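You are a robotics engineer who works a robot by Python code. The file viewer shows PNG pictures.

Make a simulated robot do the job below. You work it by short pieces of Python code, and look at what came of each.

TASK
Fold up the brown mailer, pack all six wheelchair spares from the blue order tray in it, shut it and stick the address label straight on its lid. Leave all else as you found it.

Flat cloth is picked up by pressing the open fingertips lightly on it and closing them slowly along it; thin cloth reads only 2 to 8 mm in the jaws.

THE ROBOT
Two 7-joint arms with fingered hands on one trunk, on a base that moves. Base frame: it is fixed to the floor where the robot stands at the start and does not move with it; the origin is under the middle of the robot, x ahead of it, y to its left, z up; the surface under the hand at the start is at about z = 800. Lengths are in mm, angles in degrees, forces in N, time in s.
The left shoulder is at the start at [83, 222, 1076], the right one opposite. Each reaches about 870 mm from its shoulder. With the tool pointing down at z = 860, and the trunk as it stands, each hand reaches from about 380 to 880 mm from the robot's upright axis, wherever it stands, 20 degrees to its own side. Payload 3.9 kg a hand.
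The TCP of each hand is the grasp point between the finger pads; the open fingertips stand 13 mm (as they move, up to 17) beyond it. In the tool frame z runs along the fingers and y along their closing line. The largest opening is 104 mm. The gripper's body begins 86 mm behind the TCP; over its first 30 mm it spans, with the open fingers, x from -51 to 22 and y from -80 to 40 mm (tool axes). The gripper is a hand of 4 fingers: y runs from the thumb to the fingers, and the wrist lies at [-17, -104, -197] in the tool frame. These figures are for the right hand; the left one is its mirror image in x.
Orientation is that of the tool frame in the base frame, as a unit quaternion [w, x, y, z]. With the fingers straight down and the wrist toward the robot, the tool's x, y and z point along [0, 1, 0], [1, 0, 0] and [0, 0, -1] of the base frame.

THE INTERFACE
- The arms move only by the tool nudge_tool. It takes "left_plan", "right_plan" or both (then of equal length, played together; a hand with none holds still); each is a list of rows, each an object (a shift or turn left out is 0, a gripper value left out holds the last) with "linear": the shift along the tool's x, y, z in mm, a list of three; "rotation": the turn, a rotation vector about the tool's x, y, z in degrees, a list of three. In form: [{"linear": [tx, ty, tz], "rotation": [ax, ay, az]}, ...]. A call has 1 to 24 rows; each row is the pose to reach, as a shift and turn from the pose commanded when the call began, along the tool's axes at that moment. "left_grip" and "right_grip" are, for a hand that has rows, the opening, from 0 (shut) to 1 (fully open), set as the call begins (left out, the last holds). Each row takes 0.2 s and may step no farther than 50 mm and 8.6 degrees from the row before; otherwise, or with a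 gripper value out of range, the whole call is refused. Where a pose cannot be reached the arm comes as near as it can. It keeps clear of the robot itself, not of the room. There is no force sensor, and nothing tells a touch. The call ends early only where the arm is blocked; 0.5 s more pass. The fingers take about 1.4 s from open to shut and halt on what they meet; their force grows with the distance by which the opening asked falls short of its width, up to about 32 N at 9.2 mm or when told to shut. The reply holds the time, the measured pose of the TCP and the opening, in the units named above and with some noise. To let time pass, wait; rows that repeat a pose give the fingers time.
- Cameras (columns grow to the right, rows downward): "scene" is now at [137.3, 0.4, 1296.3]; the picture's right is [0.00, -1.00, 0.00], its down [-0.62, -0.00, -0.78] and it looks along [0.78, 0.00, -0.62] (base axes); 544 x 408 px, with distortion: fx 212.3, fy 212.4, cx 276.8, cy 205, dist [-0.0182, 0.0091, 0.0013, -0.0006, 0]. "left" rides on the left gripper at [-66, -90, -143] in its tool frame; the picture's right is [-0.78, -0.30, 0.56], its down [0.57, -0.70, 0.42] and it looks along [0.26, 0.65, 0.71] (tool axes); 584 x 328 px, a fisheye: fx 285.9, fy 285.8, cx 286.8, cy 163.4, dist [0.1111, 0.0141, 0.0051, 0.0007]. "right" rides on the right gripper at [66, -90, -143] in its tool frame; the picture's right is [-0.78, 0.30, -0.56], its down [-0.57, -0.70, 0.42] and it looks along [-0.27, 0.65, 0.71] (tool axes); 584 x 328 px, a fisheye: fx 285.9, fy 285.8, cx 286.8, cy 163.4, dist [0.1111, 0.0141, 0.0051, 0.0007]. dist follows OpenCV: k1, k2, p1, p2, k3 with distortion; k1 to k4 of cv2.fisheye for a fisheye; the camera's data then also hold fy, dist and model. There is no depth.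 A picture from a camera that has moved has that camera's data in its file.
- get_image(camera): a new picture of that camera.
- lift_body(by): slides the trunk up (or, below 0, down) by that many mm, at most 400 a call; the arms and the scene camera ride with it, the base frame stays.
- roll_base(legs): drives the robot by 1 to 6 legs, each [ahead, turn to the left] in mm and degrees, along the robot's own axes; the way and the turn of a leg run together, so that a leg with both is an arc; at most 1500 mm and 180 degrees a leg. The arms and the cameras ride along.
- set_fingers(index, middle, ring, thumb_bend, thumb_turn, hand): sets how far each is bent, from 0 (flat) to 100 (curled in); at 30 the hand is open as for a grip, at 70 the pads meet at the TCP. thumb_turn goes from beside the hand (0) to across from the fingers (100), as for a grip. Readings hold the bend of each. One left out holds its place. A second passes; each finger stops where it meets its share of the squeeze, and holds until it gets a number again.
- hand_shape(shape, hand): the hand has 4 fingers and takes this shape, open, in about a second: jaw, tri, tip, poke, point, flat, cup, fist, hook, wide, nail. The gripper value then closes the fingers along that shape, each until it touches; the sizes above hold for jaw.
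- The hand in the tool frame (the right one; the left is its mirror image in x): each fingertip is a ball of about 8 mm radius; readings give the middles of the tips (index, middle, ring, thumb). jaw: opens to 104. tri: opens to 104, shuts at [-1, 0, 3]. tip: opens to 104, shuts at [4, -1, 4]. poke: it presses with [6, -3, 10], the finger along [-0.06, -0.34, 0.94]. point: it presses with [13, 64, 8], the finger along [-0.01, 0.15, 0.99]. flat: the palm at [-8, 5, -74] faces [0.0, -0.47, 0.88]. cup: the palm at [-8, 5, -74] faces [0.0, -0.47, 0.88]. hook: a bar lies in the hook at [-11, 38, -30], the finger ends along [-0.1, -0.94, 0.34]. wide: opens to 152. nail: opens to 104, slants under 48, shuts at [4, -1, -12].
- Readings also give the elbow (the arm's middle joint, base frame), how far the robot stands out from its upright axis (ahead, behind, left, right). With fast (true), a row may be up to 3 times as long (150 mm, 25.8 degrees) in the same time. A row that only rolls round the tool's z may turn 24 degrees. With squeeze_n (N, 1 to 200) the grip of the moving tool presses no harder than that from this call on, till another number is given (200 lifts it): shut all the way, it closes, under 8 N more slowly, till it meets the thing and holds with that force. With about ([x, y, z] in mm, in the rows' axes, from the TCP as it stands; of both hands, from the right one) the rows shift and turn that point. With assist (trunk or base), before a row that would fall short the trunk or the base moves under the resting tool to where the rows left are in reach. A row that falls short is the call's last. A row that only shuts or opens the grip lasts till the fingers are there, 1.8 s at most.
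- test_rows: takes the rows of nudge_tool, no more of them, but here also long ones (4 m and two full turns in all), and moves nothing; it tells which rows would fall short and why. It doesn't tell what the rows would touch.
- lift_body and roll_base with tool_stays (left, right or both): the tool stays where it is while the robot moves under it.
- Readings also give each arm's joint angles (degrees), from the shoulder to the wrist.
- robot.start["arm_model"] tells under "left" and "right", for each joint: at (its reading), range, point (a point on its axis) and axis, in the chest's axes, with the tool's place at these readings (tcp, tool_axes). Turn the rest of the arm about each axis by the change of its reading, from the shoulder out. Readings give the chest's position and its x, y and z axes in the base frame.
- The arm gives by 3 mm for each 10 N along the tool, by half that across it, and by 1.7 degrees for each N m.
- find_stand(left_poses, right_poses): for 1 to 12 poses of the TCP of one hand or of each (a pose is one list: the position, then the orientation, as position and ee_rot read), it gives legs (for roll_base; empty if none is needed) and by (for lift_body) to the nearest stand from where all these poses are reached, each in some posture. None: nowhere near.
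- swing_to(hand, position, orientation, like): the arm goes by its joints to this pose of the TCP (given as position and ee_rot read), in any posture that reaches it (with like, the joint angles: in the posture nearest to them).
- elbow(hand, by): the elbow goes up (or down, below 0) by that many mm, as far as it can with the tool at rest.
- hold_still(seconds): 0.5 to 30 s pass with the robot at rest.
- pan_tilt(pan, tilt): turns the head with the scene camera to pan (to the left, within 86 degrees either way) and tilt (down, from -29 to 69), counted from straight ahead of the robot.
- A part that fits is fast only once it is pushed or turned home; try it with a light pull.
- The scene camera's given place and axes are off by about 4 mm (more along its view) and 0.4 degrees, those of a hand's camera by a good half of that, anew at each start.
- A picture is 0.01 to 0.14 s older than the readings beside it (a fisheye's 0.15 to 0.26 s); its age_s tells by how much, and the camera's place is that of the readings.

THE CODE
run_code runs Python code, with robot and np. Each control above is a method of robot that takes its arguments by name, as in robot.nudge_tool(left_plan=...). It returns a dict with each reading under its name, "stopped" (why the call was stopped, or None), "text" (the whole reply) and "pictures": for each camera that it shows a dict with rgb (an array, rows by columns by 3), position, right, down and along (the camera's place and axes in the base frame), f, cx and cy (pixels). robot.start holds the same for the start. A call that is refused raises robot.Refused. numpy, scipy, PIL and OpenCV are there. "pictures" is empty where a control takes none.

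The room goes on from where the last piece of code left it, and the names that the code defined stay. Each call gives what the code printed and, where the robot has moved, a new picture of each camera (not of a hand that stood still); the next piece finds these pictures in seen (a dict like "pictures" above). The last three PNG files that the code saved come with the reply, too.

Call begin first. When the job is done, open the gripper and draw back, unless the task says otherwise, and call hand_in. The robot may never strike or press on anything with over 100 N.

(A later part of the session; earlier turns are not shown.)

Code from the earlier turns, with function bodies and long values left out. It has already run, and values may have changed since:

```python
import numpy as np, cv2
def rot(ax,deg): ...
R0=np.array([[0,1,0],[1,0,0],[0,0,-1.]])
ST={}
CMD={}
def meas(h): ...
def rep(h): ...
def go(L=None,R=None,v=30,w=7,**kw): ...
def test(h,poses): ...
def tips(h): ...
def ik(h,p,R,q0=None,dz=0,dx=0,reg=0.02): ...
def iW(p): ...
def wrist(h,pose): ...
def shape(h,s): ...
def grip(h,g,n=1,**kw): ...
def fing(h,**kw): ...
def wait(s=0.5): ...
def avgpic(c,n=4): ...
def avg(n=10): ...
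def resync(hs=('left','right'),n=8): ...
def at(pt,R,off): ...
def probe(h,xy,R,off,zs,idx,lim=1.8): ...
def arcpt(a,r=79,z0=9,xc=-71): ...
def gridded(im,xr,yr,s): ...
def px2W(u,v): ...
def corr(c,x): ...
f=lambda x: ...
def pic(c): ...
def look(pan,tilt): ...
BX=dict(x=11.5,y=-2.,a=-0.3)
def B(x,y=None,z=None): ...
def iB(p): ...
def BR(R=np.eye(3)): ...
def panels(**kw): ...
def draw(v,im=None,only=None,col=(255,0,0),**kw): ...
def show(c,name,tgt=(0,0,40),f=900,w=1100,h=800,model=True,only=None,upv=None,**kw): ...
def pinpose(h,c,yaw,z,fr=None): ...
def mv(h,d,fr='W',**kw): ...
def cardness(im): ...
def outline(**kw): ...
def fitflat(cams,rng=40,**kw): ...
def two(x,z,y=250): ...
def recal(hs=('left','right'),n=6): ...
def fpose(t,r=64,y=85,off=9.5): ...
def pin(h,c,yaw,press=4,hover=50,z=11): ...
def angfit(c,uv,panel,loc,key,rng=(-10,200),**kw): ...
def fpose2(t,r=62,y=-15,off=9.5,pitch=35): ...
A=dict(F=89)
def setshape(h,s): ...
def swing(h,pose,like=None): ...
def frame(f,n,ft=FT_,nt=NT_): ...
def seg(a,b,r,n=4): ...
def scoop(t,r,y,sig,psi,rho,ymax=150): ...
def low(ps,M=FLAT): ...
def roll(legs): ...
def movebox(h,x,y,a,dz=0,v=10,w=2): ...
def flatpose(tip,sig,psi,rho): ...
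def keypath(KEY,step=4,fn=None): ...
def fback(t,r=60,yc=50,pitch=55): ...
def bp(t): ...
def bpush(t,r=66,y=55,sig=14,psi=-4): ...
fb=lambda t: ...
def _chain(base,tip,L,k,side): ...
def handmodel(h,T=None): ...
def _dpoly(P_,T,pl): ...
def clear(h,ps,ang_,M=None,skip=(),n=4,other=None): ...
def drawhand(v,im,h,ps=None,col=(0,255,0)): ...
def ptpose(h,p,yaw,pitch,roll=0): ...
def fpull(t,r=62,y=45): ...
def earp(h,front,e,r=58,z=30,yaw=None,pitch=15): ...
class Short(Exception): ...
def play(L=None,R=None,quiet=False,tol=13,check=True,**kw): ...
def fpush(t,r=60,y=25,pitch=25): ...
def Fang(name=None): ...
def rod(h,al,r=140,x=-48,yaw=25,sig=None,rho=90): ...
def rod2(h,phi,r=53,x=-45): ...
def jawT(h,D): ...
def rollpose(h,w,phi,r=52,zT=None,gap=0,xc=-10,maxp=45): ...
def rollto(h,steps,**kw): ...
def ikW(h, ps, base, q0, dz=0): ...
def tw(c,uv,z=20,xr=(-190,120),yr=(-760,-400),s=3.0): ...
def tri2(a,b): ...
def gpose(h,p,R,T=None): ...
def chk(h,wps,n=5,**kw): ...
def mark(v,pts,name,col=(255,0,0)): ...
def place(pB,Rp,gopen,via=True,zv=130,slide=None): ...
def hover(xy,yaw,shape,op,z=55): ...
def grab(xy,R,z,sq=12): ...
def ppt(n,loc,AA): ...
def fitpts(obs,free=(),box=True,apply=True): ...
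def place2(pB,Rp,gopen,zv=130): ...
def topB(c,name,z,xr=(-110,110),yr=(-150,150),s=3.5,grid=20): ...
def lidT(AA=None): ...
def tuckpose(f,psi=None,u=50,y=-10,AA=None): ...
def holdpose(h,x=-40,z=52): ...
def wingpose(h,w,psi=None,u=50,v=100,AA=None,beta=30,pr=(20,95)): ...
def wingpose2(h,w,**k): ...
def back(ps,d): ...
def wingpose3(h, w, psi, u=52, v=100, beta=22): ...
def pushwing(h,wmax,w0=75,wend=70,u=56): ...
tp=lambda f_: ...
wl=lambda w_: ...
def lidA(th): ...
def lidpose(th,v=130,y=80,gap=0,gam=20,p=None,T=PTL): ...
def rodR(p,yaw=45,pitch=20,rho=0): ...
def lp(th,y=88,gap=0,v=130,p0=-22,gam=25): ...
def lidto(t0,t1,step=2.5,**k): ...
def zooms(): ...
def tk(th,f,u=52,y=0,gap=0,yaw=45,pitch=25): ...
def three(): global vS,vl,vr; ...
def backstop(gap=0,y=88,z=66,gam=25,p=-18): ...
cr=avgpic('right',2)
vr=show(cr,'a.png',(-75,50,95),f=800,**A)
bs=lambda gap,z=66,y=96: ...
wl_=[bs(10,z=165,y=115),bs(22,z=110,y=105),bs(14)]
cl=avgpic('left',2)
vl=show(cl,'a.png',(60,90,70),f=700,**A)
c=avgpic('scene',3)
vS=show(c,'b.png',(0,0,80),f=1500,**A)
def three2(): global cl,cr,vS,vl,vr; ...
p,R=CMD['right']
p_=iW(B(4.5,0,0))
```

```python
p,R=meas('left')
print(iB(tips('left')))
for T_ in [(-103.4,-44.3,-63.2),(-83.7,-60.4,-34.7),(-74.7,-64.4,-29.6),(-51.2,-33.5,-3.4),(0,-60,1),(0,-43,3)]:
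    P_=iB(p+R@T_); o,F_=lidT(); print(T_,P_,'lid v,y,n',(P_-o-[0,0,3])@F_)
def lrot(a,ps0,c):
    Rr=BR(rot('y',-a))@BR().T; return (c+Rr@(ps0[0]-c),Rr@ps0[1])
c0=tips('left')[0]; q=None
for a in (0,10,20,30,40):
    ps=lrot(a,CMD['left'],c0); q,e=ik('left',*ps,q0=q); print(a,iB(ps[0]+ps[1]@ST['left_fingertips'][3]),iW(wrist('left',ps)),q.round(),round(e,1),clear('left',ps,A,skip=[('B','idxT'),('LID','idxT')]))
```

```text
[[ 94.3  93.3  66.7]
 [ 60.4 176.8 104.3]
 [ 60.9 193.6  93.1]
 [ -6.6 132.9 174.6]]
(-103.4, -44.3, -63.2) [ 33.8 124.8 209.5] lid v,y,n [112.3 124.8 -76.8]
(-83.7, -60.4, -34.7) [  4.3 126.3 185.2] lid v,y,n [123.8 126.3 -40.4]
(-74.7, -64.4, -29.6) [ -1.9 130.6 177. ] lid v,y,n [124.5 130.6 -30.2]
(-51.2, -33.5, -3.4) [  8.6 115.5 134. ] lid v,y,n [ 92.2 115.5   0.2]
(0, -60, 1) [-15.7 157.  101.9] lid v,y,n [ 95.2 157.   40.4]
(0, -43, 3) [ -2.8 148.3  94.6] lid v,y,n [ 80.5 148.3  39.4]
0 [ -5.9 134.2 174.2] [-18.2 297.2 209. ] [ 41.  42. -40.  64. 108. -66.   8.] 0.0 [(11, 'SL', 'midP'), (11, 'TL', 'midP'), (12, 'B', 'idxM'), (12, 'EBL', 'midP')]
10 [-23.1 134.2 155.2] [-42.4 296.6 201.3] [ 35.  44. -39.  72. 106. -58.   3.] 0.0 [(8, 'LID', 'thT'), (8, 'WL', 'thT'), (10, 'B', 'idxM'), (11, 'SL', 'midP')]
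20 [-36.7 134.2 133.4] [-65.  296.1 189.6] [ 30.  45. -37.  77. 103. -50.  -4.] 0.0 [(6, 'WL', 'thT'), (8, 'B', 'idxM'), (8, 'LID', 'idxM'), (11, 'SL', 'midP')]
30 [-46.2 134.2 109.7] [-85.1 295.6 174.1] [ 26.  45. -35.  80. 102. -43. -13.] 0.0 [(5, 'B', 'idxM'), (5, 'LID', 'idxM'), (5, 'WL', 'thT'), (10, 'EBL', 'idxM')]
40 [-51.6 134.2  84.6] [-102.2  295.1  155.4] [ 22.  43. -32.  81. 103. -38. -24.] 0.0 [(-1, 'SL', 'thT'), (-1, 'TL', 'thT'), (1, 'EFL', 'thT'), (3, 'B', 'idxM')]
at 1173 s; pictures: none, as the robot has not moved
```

```python
def lrot2(a,b,ps0,c):
    Rr=BR(rot('y',-a)@rot('x',b))@BR().T; return (c+Rr@(ps0[0]-c),Rr@ps0[1])
L0=CMD['left']; c0=L0[0]+L0[1]@ST['left_fingertips'][0]; TH=np.array(ST['left_fingertips'][3])
for b in (20,27):
  q=None
  for a in (0,10,15,20,25,30,35):
    ps=lrot2(a,b,L0,c0); q,e=ik('left',*ps,q0=q); P_=iB(ps[0]+ps[1]@TH)
    d=P_-[87,0,84]; th=np.degrees(np.arctan2(-d[0],d[2])+np.arcsin(9.5/np.hypot(d[0],d[2])))
    print(b,a,P_,'theta',round(th,1),q.round(),round(e,1),clear('left',ps,lidA(max(th,55)),skip=[('B','idxT'),('LID','idxT'),('LID','thT'),('WL','thT')],n=3,other=CMD['right']))
```

```text
20 0 [ -5.9  94.7 181.2] theta 47.8 [ 45.  47. -50.  78.  89. -66.  31.] 0.0 [(10, 'SL', 'midP'), (10, 'TL', 'midP'), (11, 'B', 'idxM')]
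20 10 [-24.5  94.7 162.1] theta 59.0 [ 39.  51. -49.  88.  81. -56.  33.] 0.0 [(7, 'SL', 'midP'), (7, 'TL', 'midP'), (9, 'B', 'idxM')]
20 15 [-32.5  94.7 151.4] theta 64.5 [ 37.  52. -50.  92.  76. -51.  34.] 0.0 [(5, 'SL', 'midP'), (5, 'TL', 'midP'), (7, 'B', 'idxM')]
20 20 [-39.5  94.7 140. ] theta 70.0 [ 34.  53. -50.  95.  71. -46.  35.] 0.0 [(4, 'SL', 'midP'), (4, 'TL', 'midP'), (6, 'B', 'idxM')]
20 25 [-45.4  94.7 128.1] theta 75.5 [ 31.  53. -49.  97.  64. -41.  36.] 0.0 [(3, 'SL', 'midP'), (3, 'TL', 'midP'), (5, 'B', 'idxM')]
20 30 [-50.4  94.7 115.7] theta 80.9 [ 27.  53. -49.  99.  57. -36.  38.] 0.0 [(3, 'B', 'idxM'), (3, 'LID', 'idxM'), (3, 'SL', 'midP')]
20 35 [-54.2  94.7 102.9] theta 86.2 [ 24.  52. -48.  99.  50. -32.  39.] 0.0 [(2, 'B', 'idxM'), (2, 'LID', 'idxM'), (3, 'SL', 'midP')]
27 0 [ -5.9  80.6 180.4] theta 48.0 [ 48.  46. -52.  81.  83. -69.  37.] 0.0 [(10, 'LID', 'midP'), (10, 'WL', 'midP'), (11, 'B', 'idxM')]
27 10 [-24.4  80.6 161.3] theta 59.3 [ 42.  50. -52.  91.  73. -60.  41.] 0.0 [(8, 'SL', 'midP'), (8, 'TL', 'midP'), (9, 'B', 'idxM')]
27 15 [-32.3  80.6 150.6] theta 64.8 [ 38.  52. -52.  95.  67. -55.  43.] 0.0 [(6, 'SL', 'midP'), (6, 'TL', 'midP'), (7, 'B', 'idxM')]
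27 20 [-39.2  80.6 139.2] theta 70.3 [ 35.  53. -52.  98.  60. -50.  45.] 0.0 [(3, 'SL', 'midP'), (3, 'TL', 'midP'), (6, 'B', 'idxM')]
27 25 [-45.1  80.6 127.3] theta 75.8 [ 32.  53. -52. 100.  53. -46.  48.] 0.0 [(1, 'SL', 'midP'), (1, 'TL', 'midP'), (4, 'B', 'idxM')]
27 30 [-49.9  80.6 115. ] theta 81.1 [ 28.  53. -51. 102.  44. -42.  50.] 0.0 [(0, 'SL', 'midP'), (0, 'TL', 'midP'), (3, 'B', 'idxM')]
27 35 [-53.7  80.6 102.2] theta 86.5 [ 24.  51. -50. 102.  36. -38.  52.] 0.0 [(-1, 'SL', 'midP'), (-1, 'TL', 'midP'), (1, 'EBL', 'midP')]
at 1173 s; pictures: none, as the robot has not moved
```

```python
play(L=[lrot2(0,b,L0,c0) for b in np.linspace(2,20,8)]+[lrot2(a,20,L0,c0) for a in (2,4,6,8)]); wait(0.5)
print(iB(tips('left'))[[0,3]],ST['left_bend'],iB(tips('right'))[0],ST['right_fingertips'][0])
three2()
```

```text
L p=[648.2 111.5 884. ] err=[ 0.9 -0.1  0.3] aerr=0.5 w=137.7 j=[43, 52, -53, 87, 86, -56, 33]
[[ 95.   94.3  66.1]
 [-17.   91.6 164.4]] [21.0, 100.0, 100.0, 26.0, 48.0] [-74.7   1.6 120.4] [16.9, 101.5, -32.4]
at 1177 s; pictures: scene, left, a.png, b.png, c.png
```

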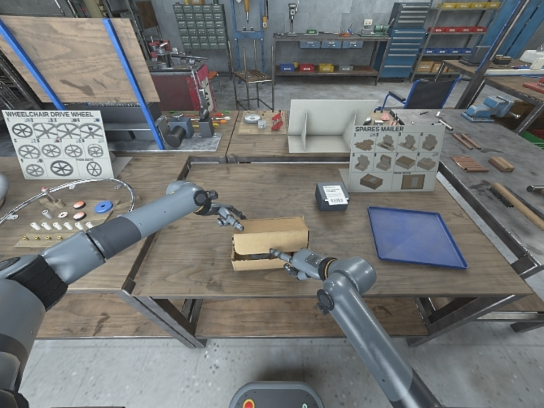

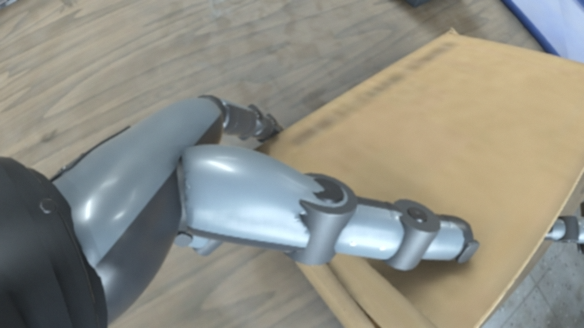

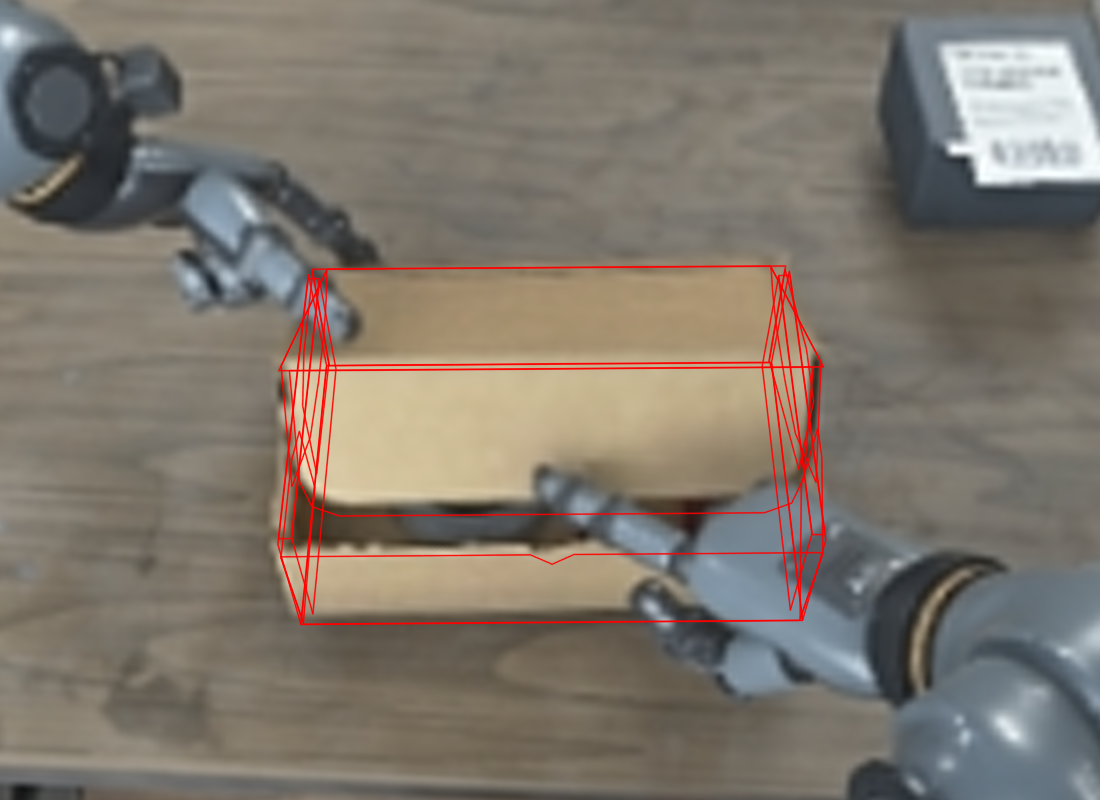

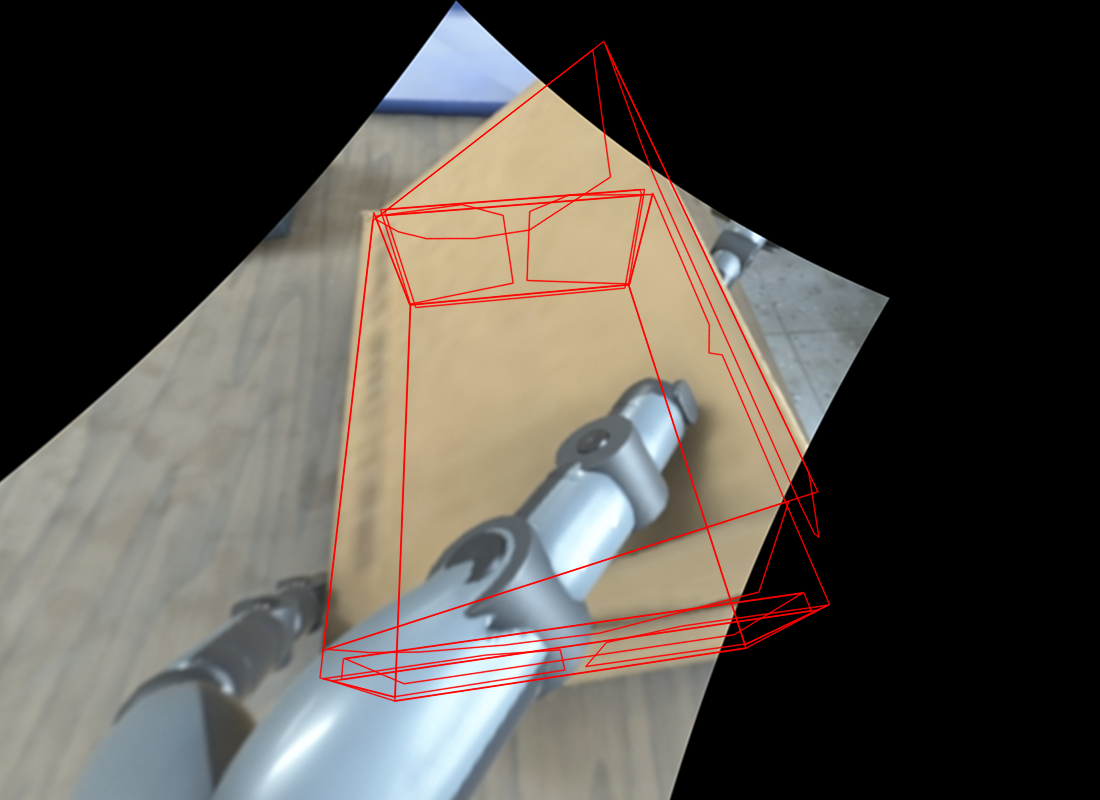

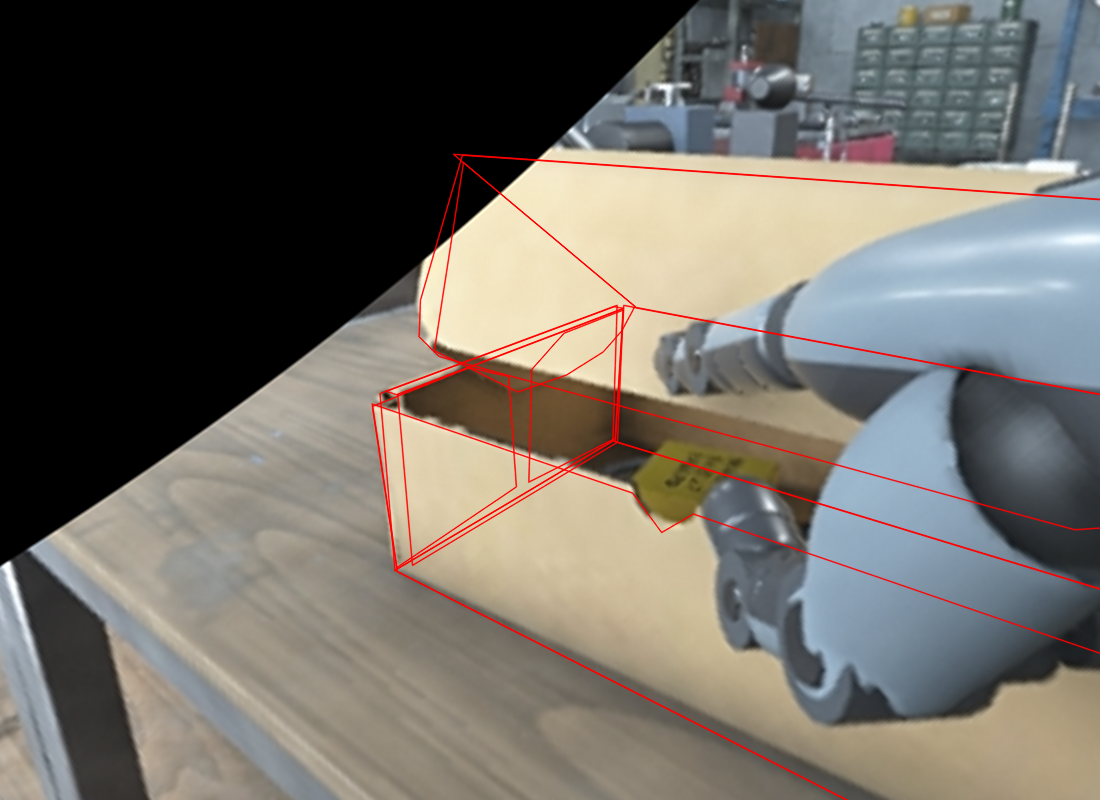

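```python
play(L=[lrot2(a,20,L0,c0) for a in np.arange(9,16.1,1)]); wait(0.5)
print(iB(tips('left'))[[0,3]],ST['left_bend'],iB(tips('right'))[0],ST['right_fingertips'][0],rep('right'))
A.update(lidA(62)); A['TK']=99
three2()
```

```text
L p=[645.4 110.2 877.3] err=[-0.  -1.   2.6] aerr=0.4 w=138.2 j=[39, 54, -53, 93, 78, -48, 34]
[[ 93.6  93.8  67.7]
 [-34.7  92.9 152. ]] [21.0, 100.0, 100.0, 14.0, 48.0] [-79.6  -2.2 108. ] [16.4, 91.4, -19.2] R p=[ 535.5 -118.8  870. ] err=[-0.4  1.8  1.8] aerr=0.5 w=43.5 j=[-13, 20, -31, 126, 20, -57, -13]
at 1180 s; pictures: scene, right, left, a.png, b.png, c.png
```

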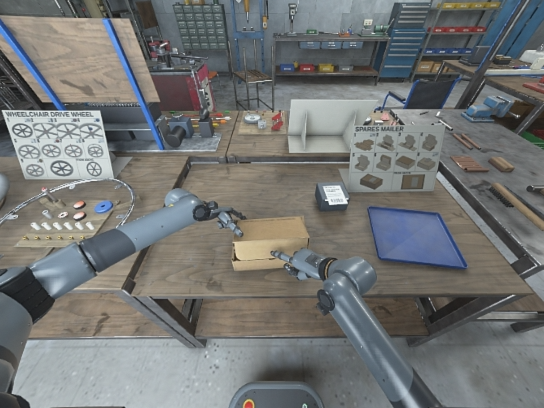

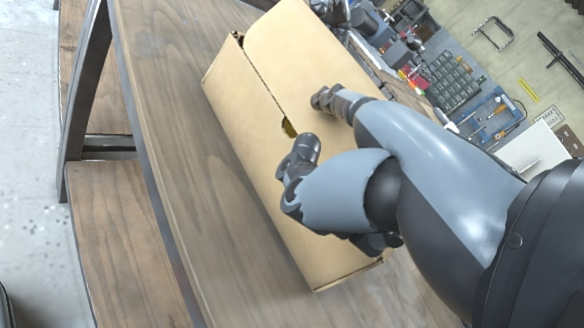

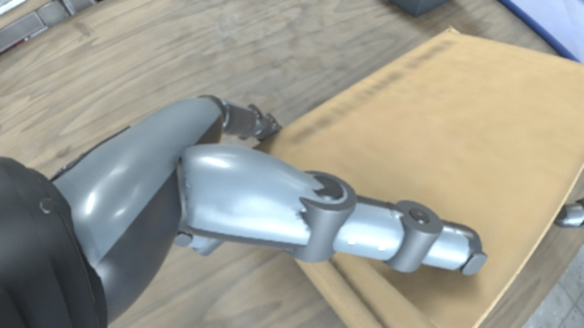

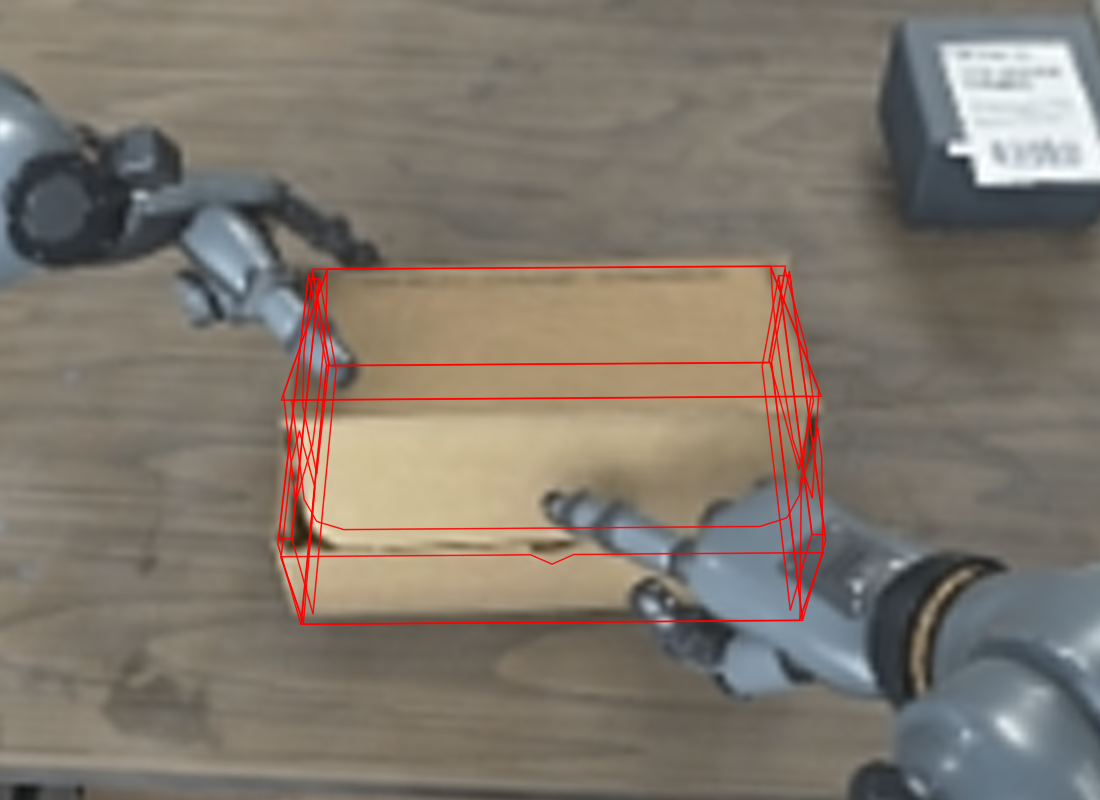

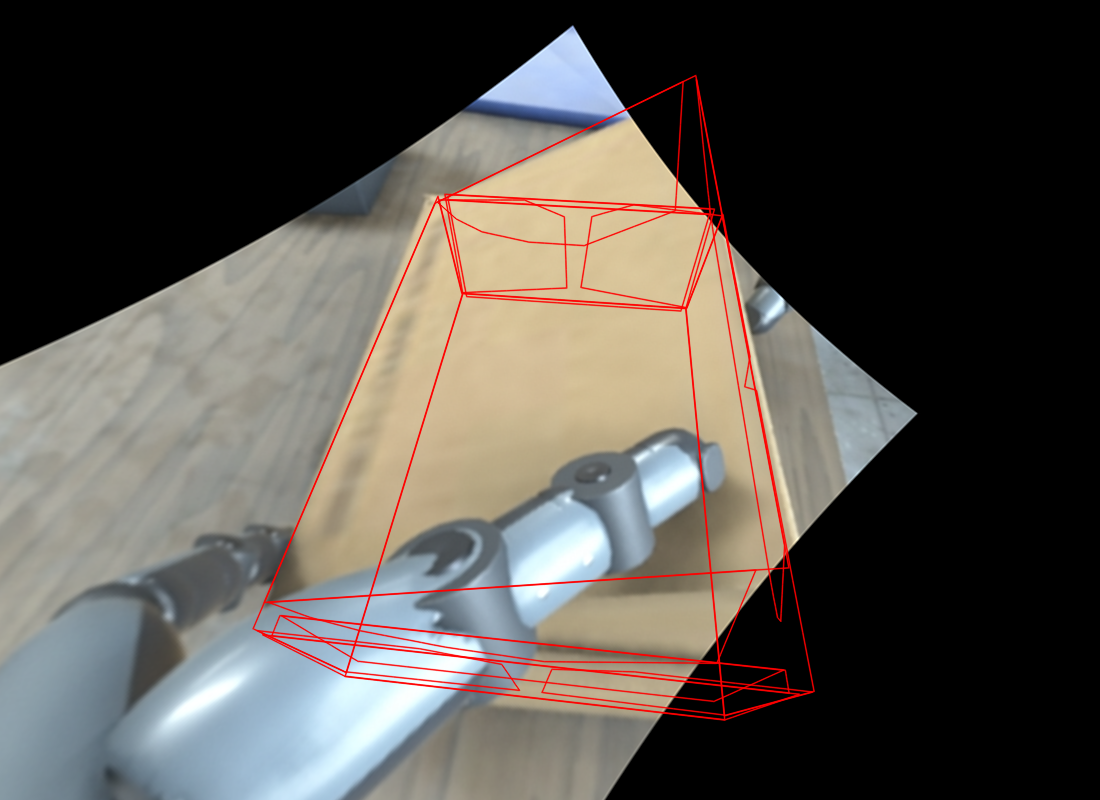

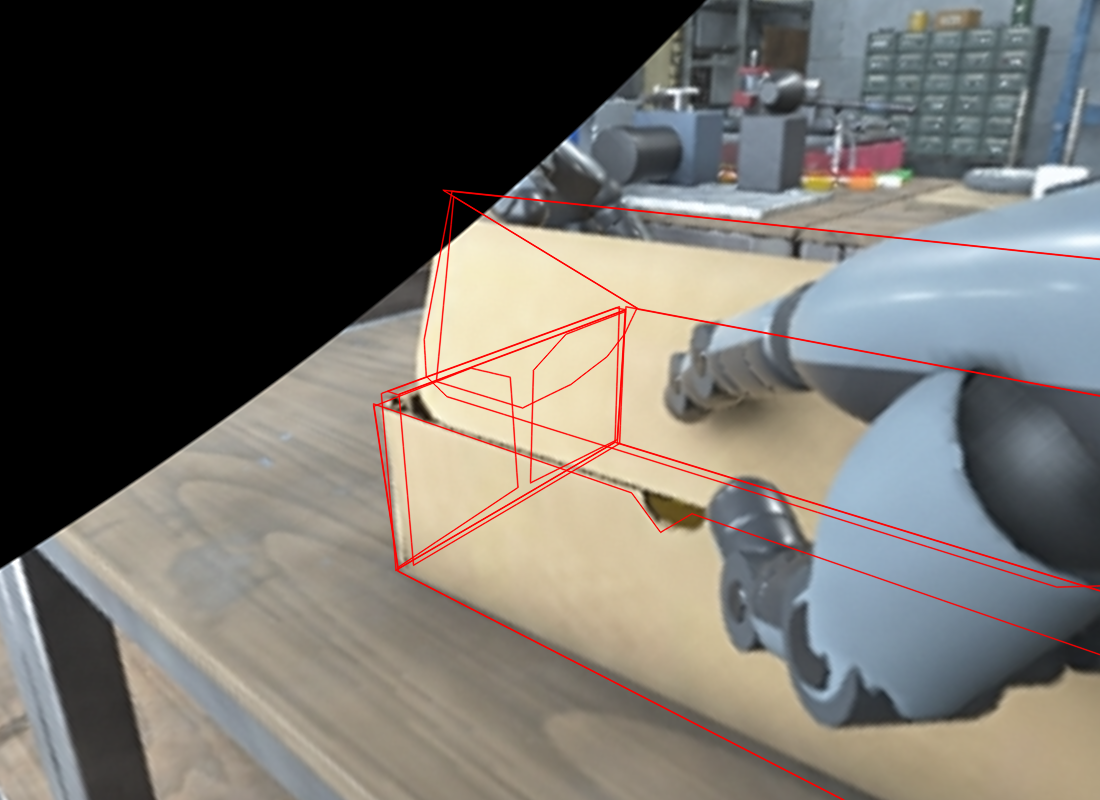

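```python
p,R=CMD['right']; go(R=(p+BR()@[5,0,-2],R),v=2); print(iB(tips('right'))[0])
cr=avgpic('right',3); show(cr,'b.png',(-80,50,85),f=1500,model=False)
p,R=CMD['right']; n=6
play(L=[lrot2(16+i,20,L0,c0) for i in range(1,n+1)],R=[(p+[0,0,-1.2*i],R) for i in range(1,n+1)]); wait(0.5)
print(iB(tips('left'))[[0,3]],ST['left_bend'],iB(tips('right'))[0],ST['right_fingertips'][0])
A.update(lidA(70)); A['TK']=100
c=avgpic('scene',3); vS=show(c,'a.png',(0,0,80),f=1700,model=False)
cr=avgpic('right',3); show(cr,'c.png',(-80,50,85),f=1500,model=False)
```

```text
R p=[ 538.1 -120.1  865.3] err=[-2.7 -0.7 -0.9] aerr=0.4 w=47.9 j=[-12, 19, -31, 125, 21, -57, -13]
[-74.7  -0.7 107.9]
L p=[646.6 111.1 871.6] err=[1.8 0.1 3.7] aerr=0.7 w=138.2 j=[36, 56, -54, 96, 71, -41, 37]
R p=[ 539.6 -119.3  859. ] err=[-1.2  0.1 -0. ] aerr=0.7 w=48.1 j=[-12, 19, -31, 124, 21, -56, -13]
[[ 95.4  93.9  69.5]
 [-39.   95.  140.7]] [21.0, 100.0, 100.0, 0.0, 48.0] [-73.   -0.1 103.7] [17.1, 97.3, -25.8]
at 1183 s; pictures: scene, right, left, b.png, a.png, c.png
```

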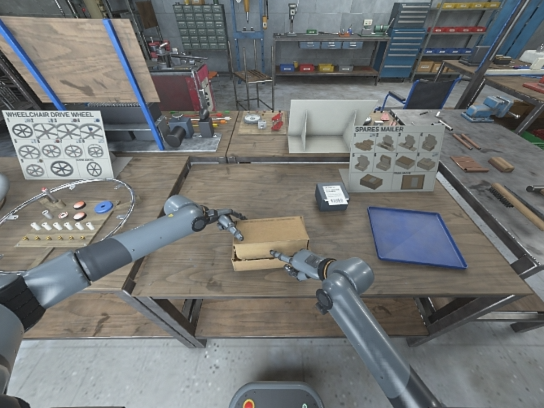

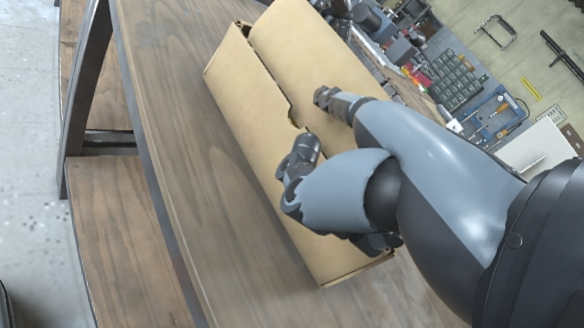

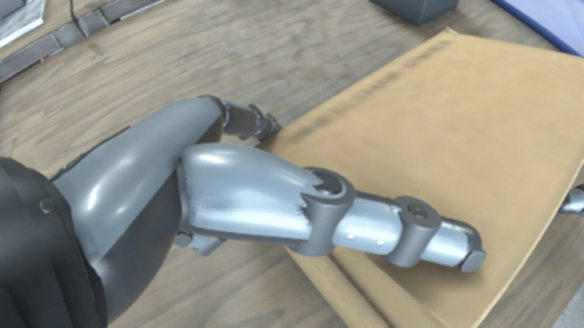

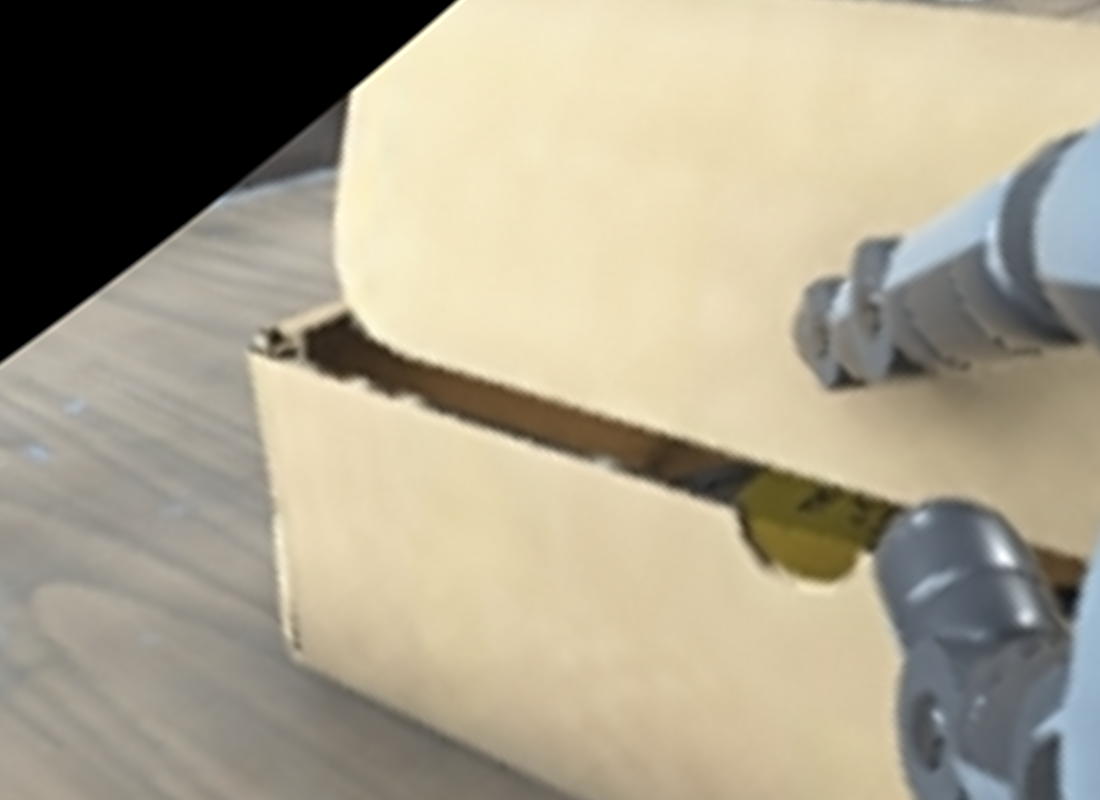

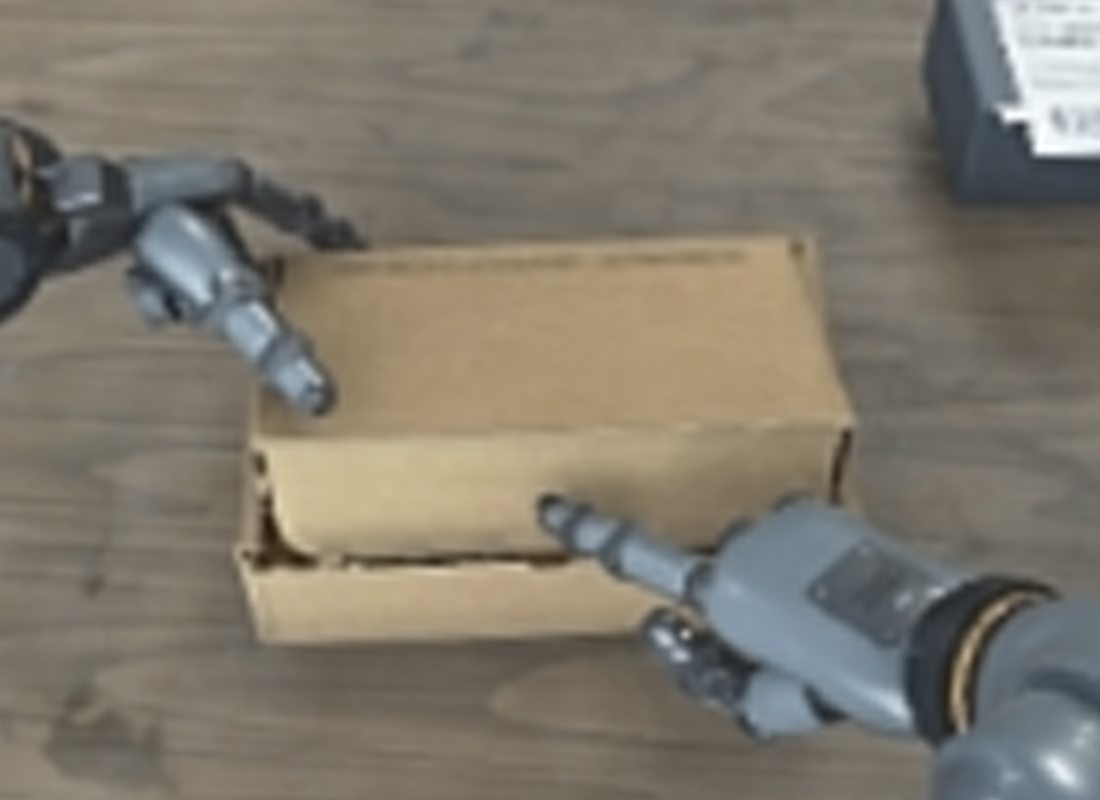

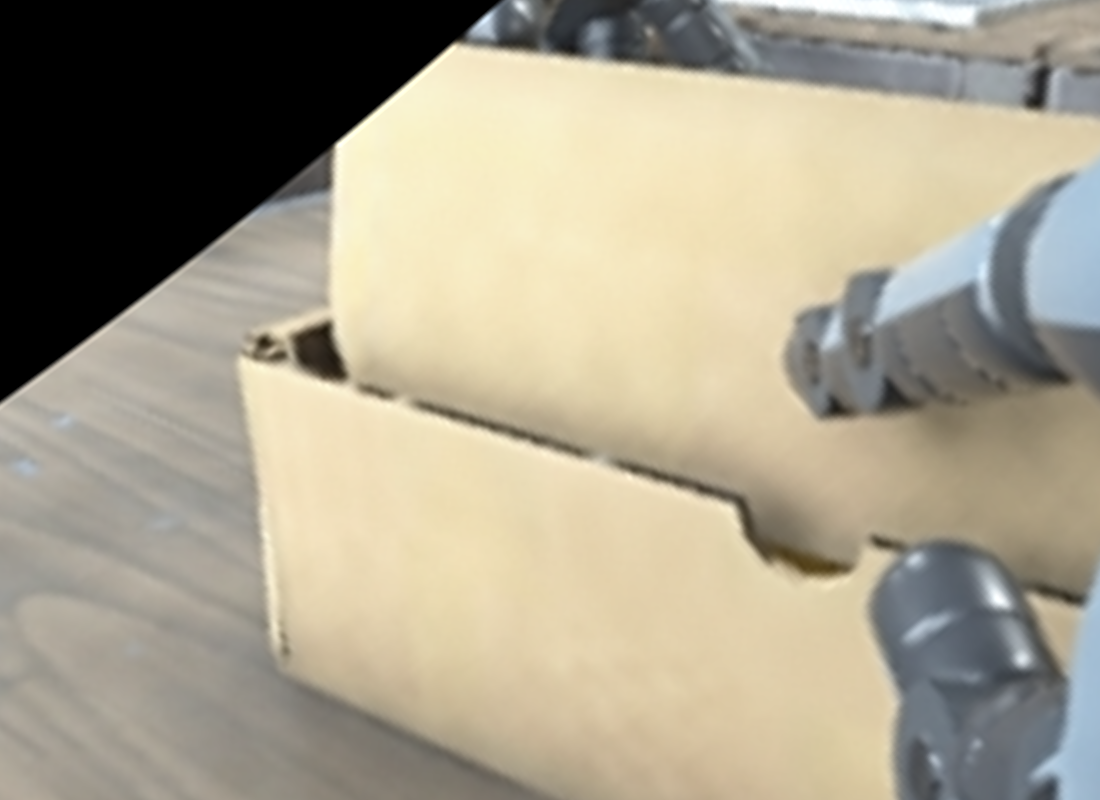

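```python
p,R=CMD['right']; n=6
play(L=[lrot2(22+i*0.9,20,L0,c0) for i in range(1,n+1)],R=[(p+BR()@[-1.5*i,0,-0.5*i],R) for i in range(1,n+1)])
p,R=CMD['right']; go(R=(p+BR()@[-25,0,12],R),v=5); wait(0.5)
print(iB(tips('left'))[[0,3]],ST['left_bend'],iB(tips('right'))[0],ST['right_fingertips'][0])
A.update(lidA(74)); A['TK']=96
c=avgpic('scene',3); vS=show(c,'a.png',(0,0,80),f=1700,**A)
cr=avgpic('right',3); vr=show(cr,'c.png',(-80,20,85),f=800,**A)
```

```text
L p=[646.5 111.4 865.2] err=[1.6 0.4 3.4] aerr=0.4 w=138.4 j=[33, 56, -54, 98, 63, -35, 39]
R p=[ 531.6 -119.7  856.5] err=[-0.4  1.9  0.5] aerr=0.2 w=47.2 j=[-14, 19, -31, 125, 20, -55, -13]
R p=[ 507.8 -127.5  868.3] err=[0.  0.1 0.3] aerr=0.3 w=46.6 j=[-18, 20, -32, 130, 17, -56, -12]
[[ 95.1  93.9  69.3]
 [-45.9  94.8 126. ]] [22.0, 100.0, 100.0, 4.0, 48.0] [-105.3   -2.7  110.9] [16.0, 95.1, -24.0]
at 1187 s; pictures: scene, right, left, a.png, c.png
```

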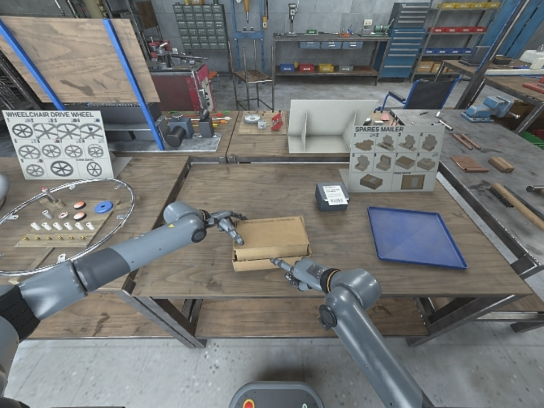

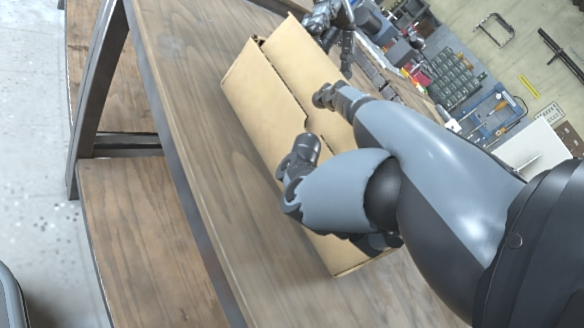

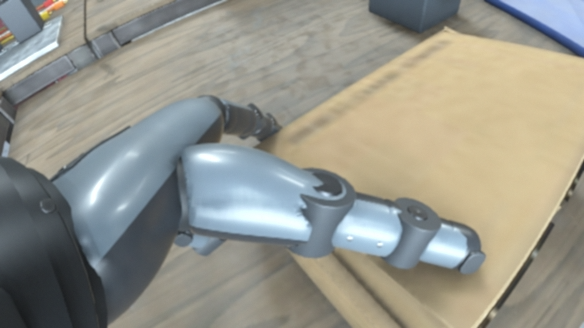

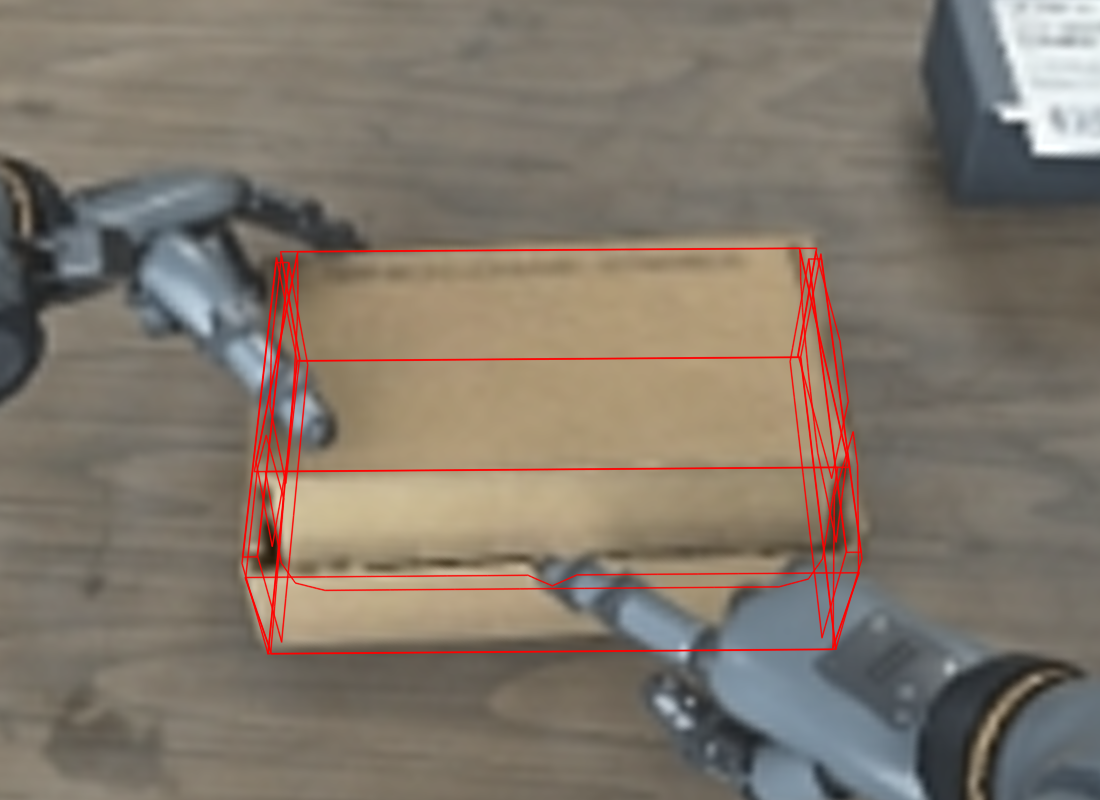

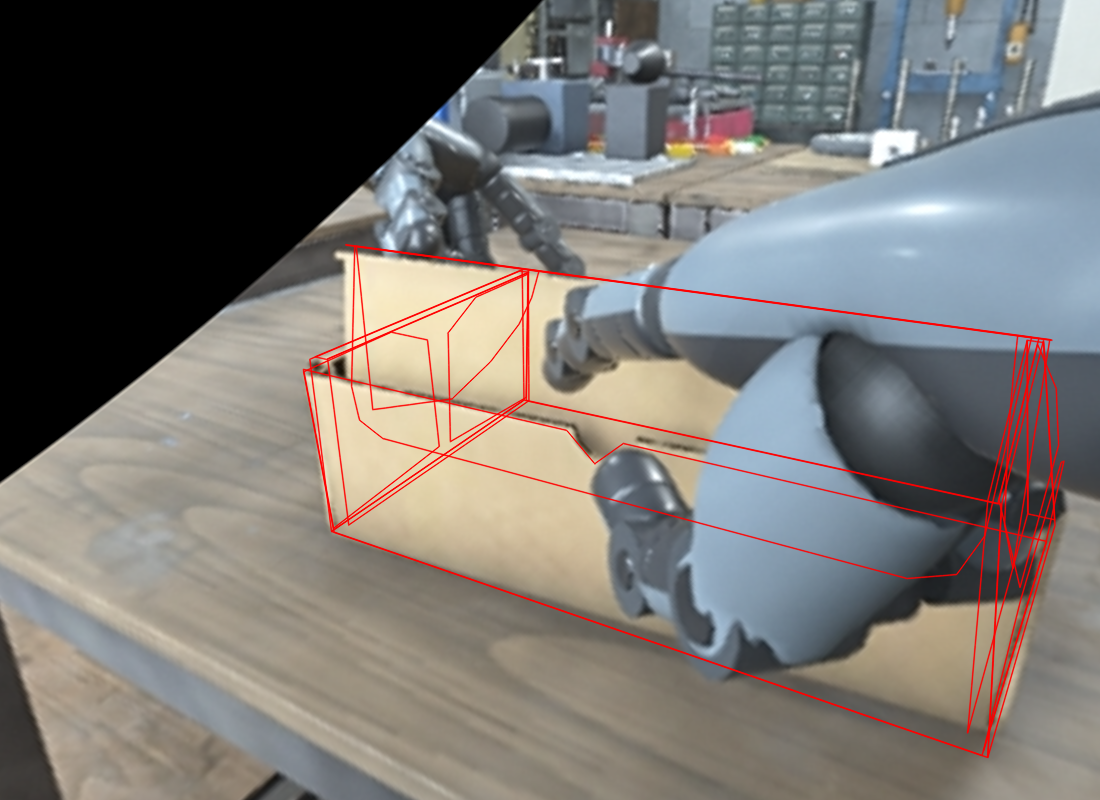

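```python
go(R=rodR((-125,-50,190),40,35),v=15,quiet=True)
setshape('right','jaw'); grip('right',0.0,n=3,squeeze_n=20); wait(0.5); print(ST['right_fingertips'])
Rq=BR(rot('z',20)@R0)
wps=[(B(-60,-40,190),Rq),(B(-48,-15,150),Rq)]
print(chk('right',wps),test('right',wps)[:200])
go(R=wps,v=20); recal(('right',),n=4); print(iB(tips('right')))
```

```text
right jaw [30.0, 30.0, 30.0, 30.0, 98.0] [[12.0, 58.1, 3.1], [-11.8, 59.8, 3.0], [-34.6, 59.2, -0.1], [-0.2, -59.4, 1.1]]
[[8.6, 28.1, 3.4], [-10.7, 3.9, 4.2], [-29.5, 5.1, 0.9], [0.6, -3.6, 2.3]]
(17, 'LID', 'thT') every row is in reach
right fingertips at the last pose, as now bent (base frame): [[623.0, -21.0, 945.0], [614.0, -51.0, 946.0], [625.0, -66.0, 949.0], [601.0, -45.0, 947.0]]
R p=[604.8 -41.1 947.7] err=[ 0.3  3.1 -2.3] aerr=0.3 w=0.0 j=[18, 12, -40, 113, 5, -84, 27]
recal right [-0.9  1.1 -0.8] [0.7 0.2 0.8] 0.39
[[-45.5  -4.2 145.8]
 [-42.3 -22.2 145.6]
 [-34.8 -39.5 149. ]
 [-49.7 -13.2 149. ]]
at 1203 s; pictures: scene, right
```

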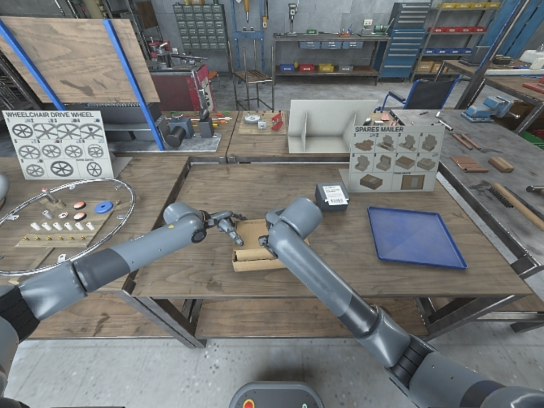

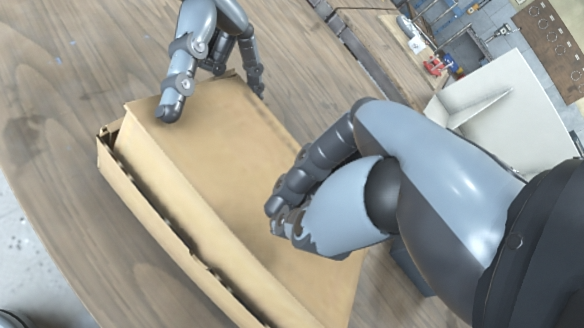

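```python
go(R=(B(-48,-15,133),Rq),v=6,quiet=True)
for x,z in [(-50.5,118),(-52,106),(-52.5,99)]:
    go(R=(B(x,-15,z),Rq),v=3,quiet=True); print(z,iB(meas('right')[0]),iB(tips('right'))[:,2])
wait(0.5); A.update(lidA(88)); A['TK']=90
c=avgpic('scene',3); vS=show(c,'a.png',(0,0,80),f=1700,model=False)
cr=avgpic('right',3); vr=show(cr,'b.png',(-50,40,80),f=600,model=False)
cl=avgpic('left',3); vl=show(cl,'c.png',(0,40,80),f=500,model=False)
```

```text
118 [-49.9 -15.  120.2] [116.4 116.  119.2 119.5]
106 [-52.2 -14.7 107. ] [103.2 102.8 106.  106.3]
99 [-51.3 -15.2 100.5] [96.7 96.3 99.5 99.8]
at 1208 s; pictures: scene, right, a.png, b.png, c.png
```

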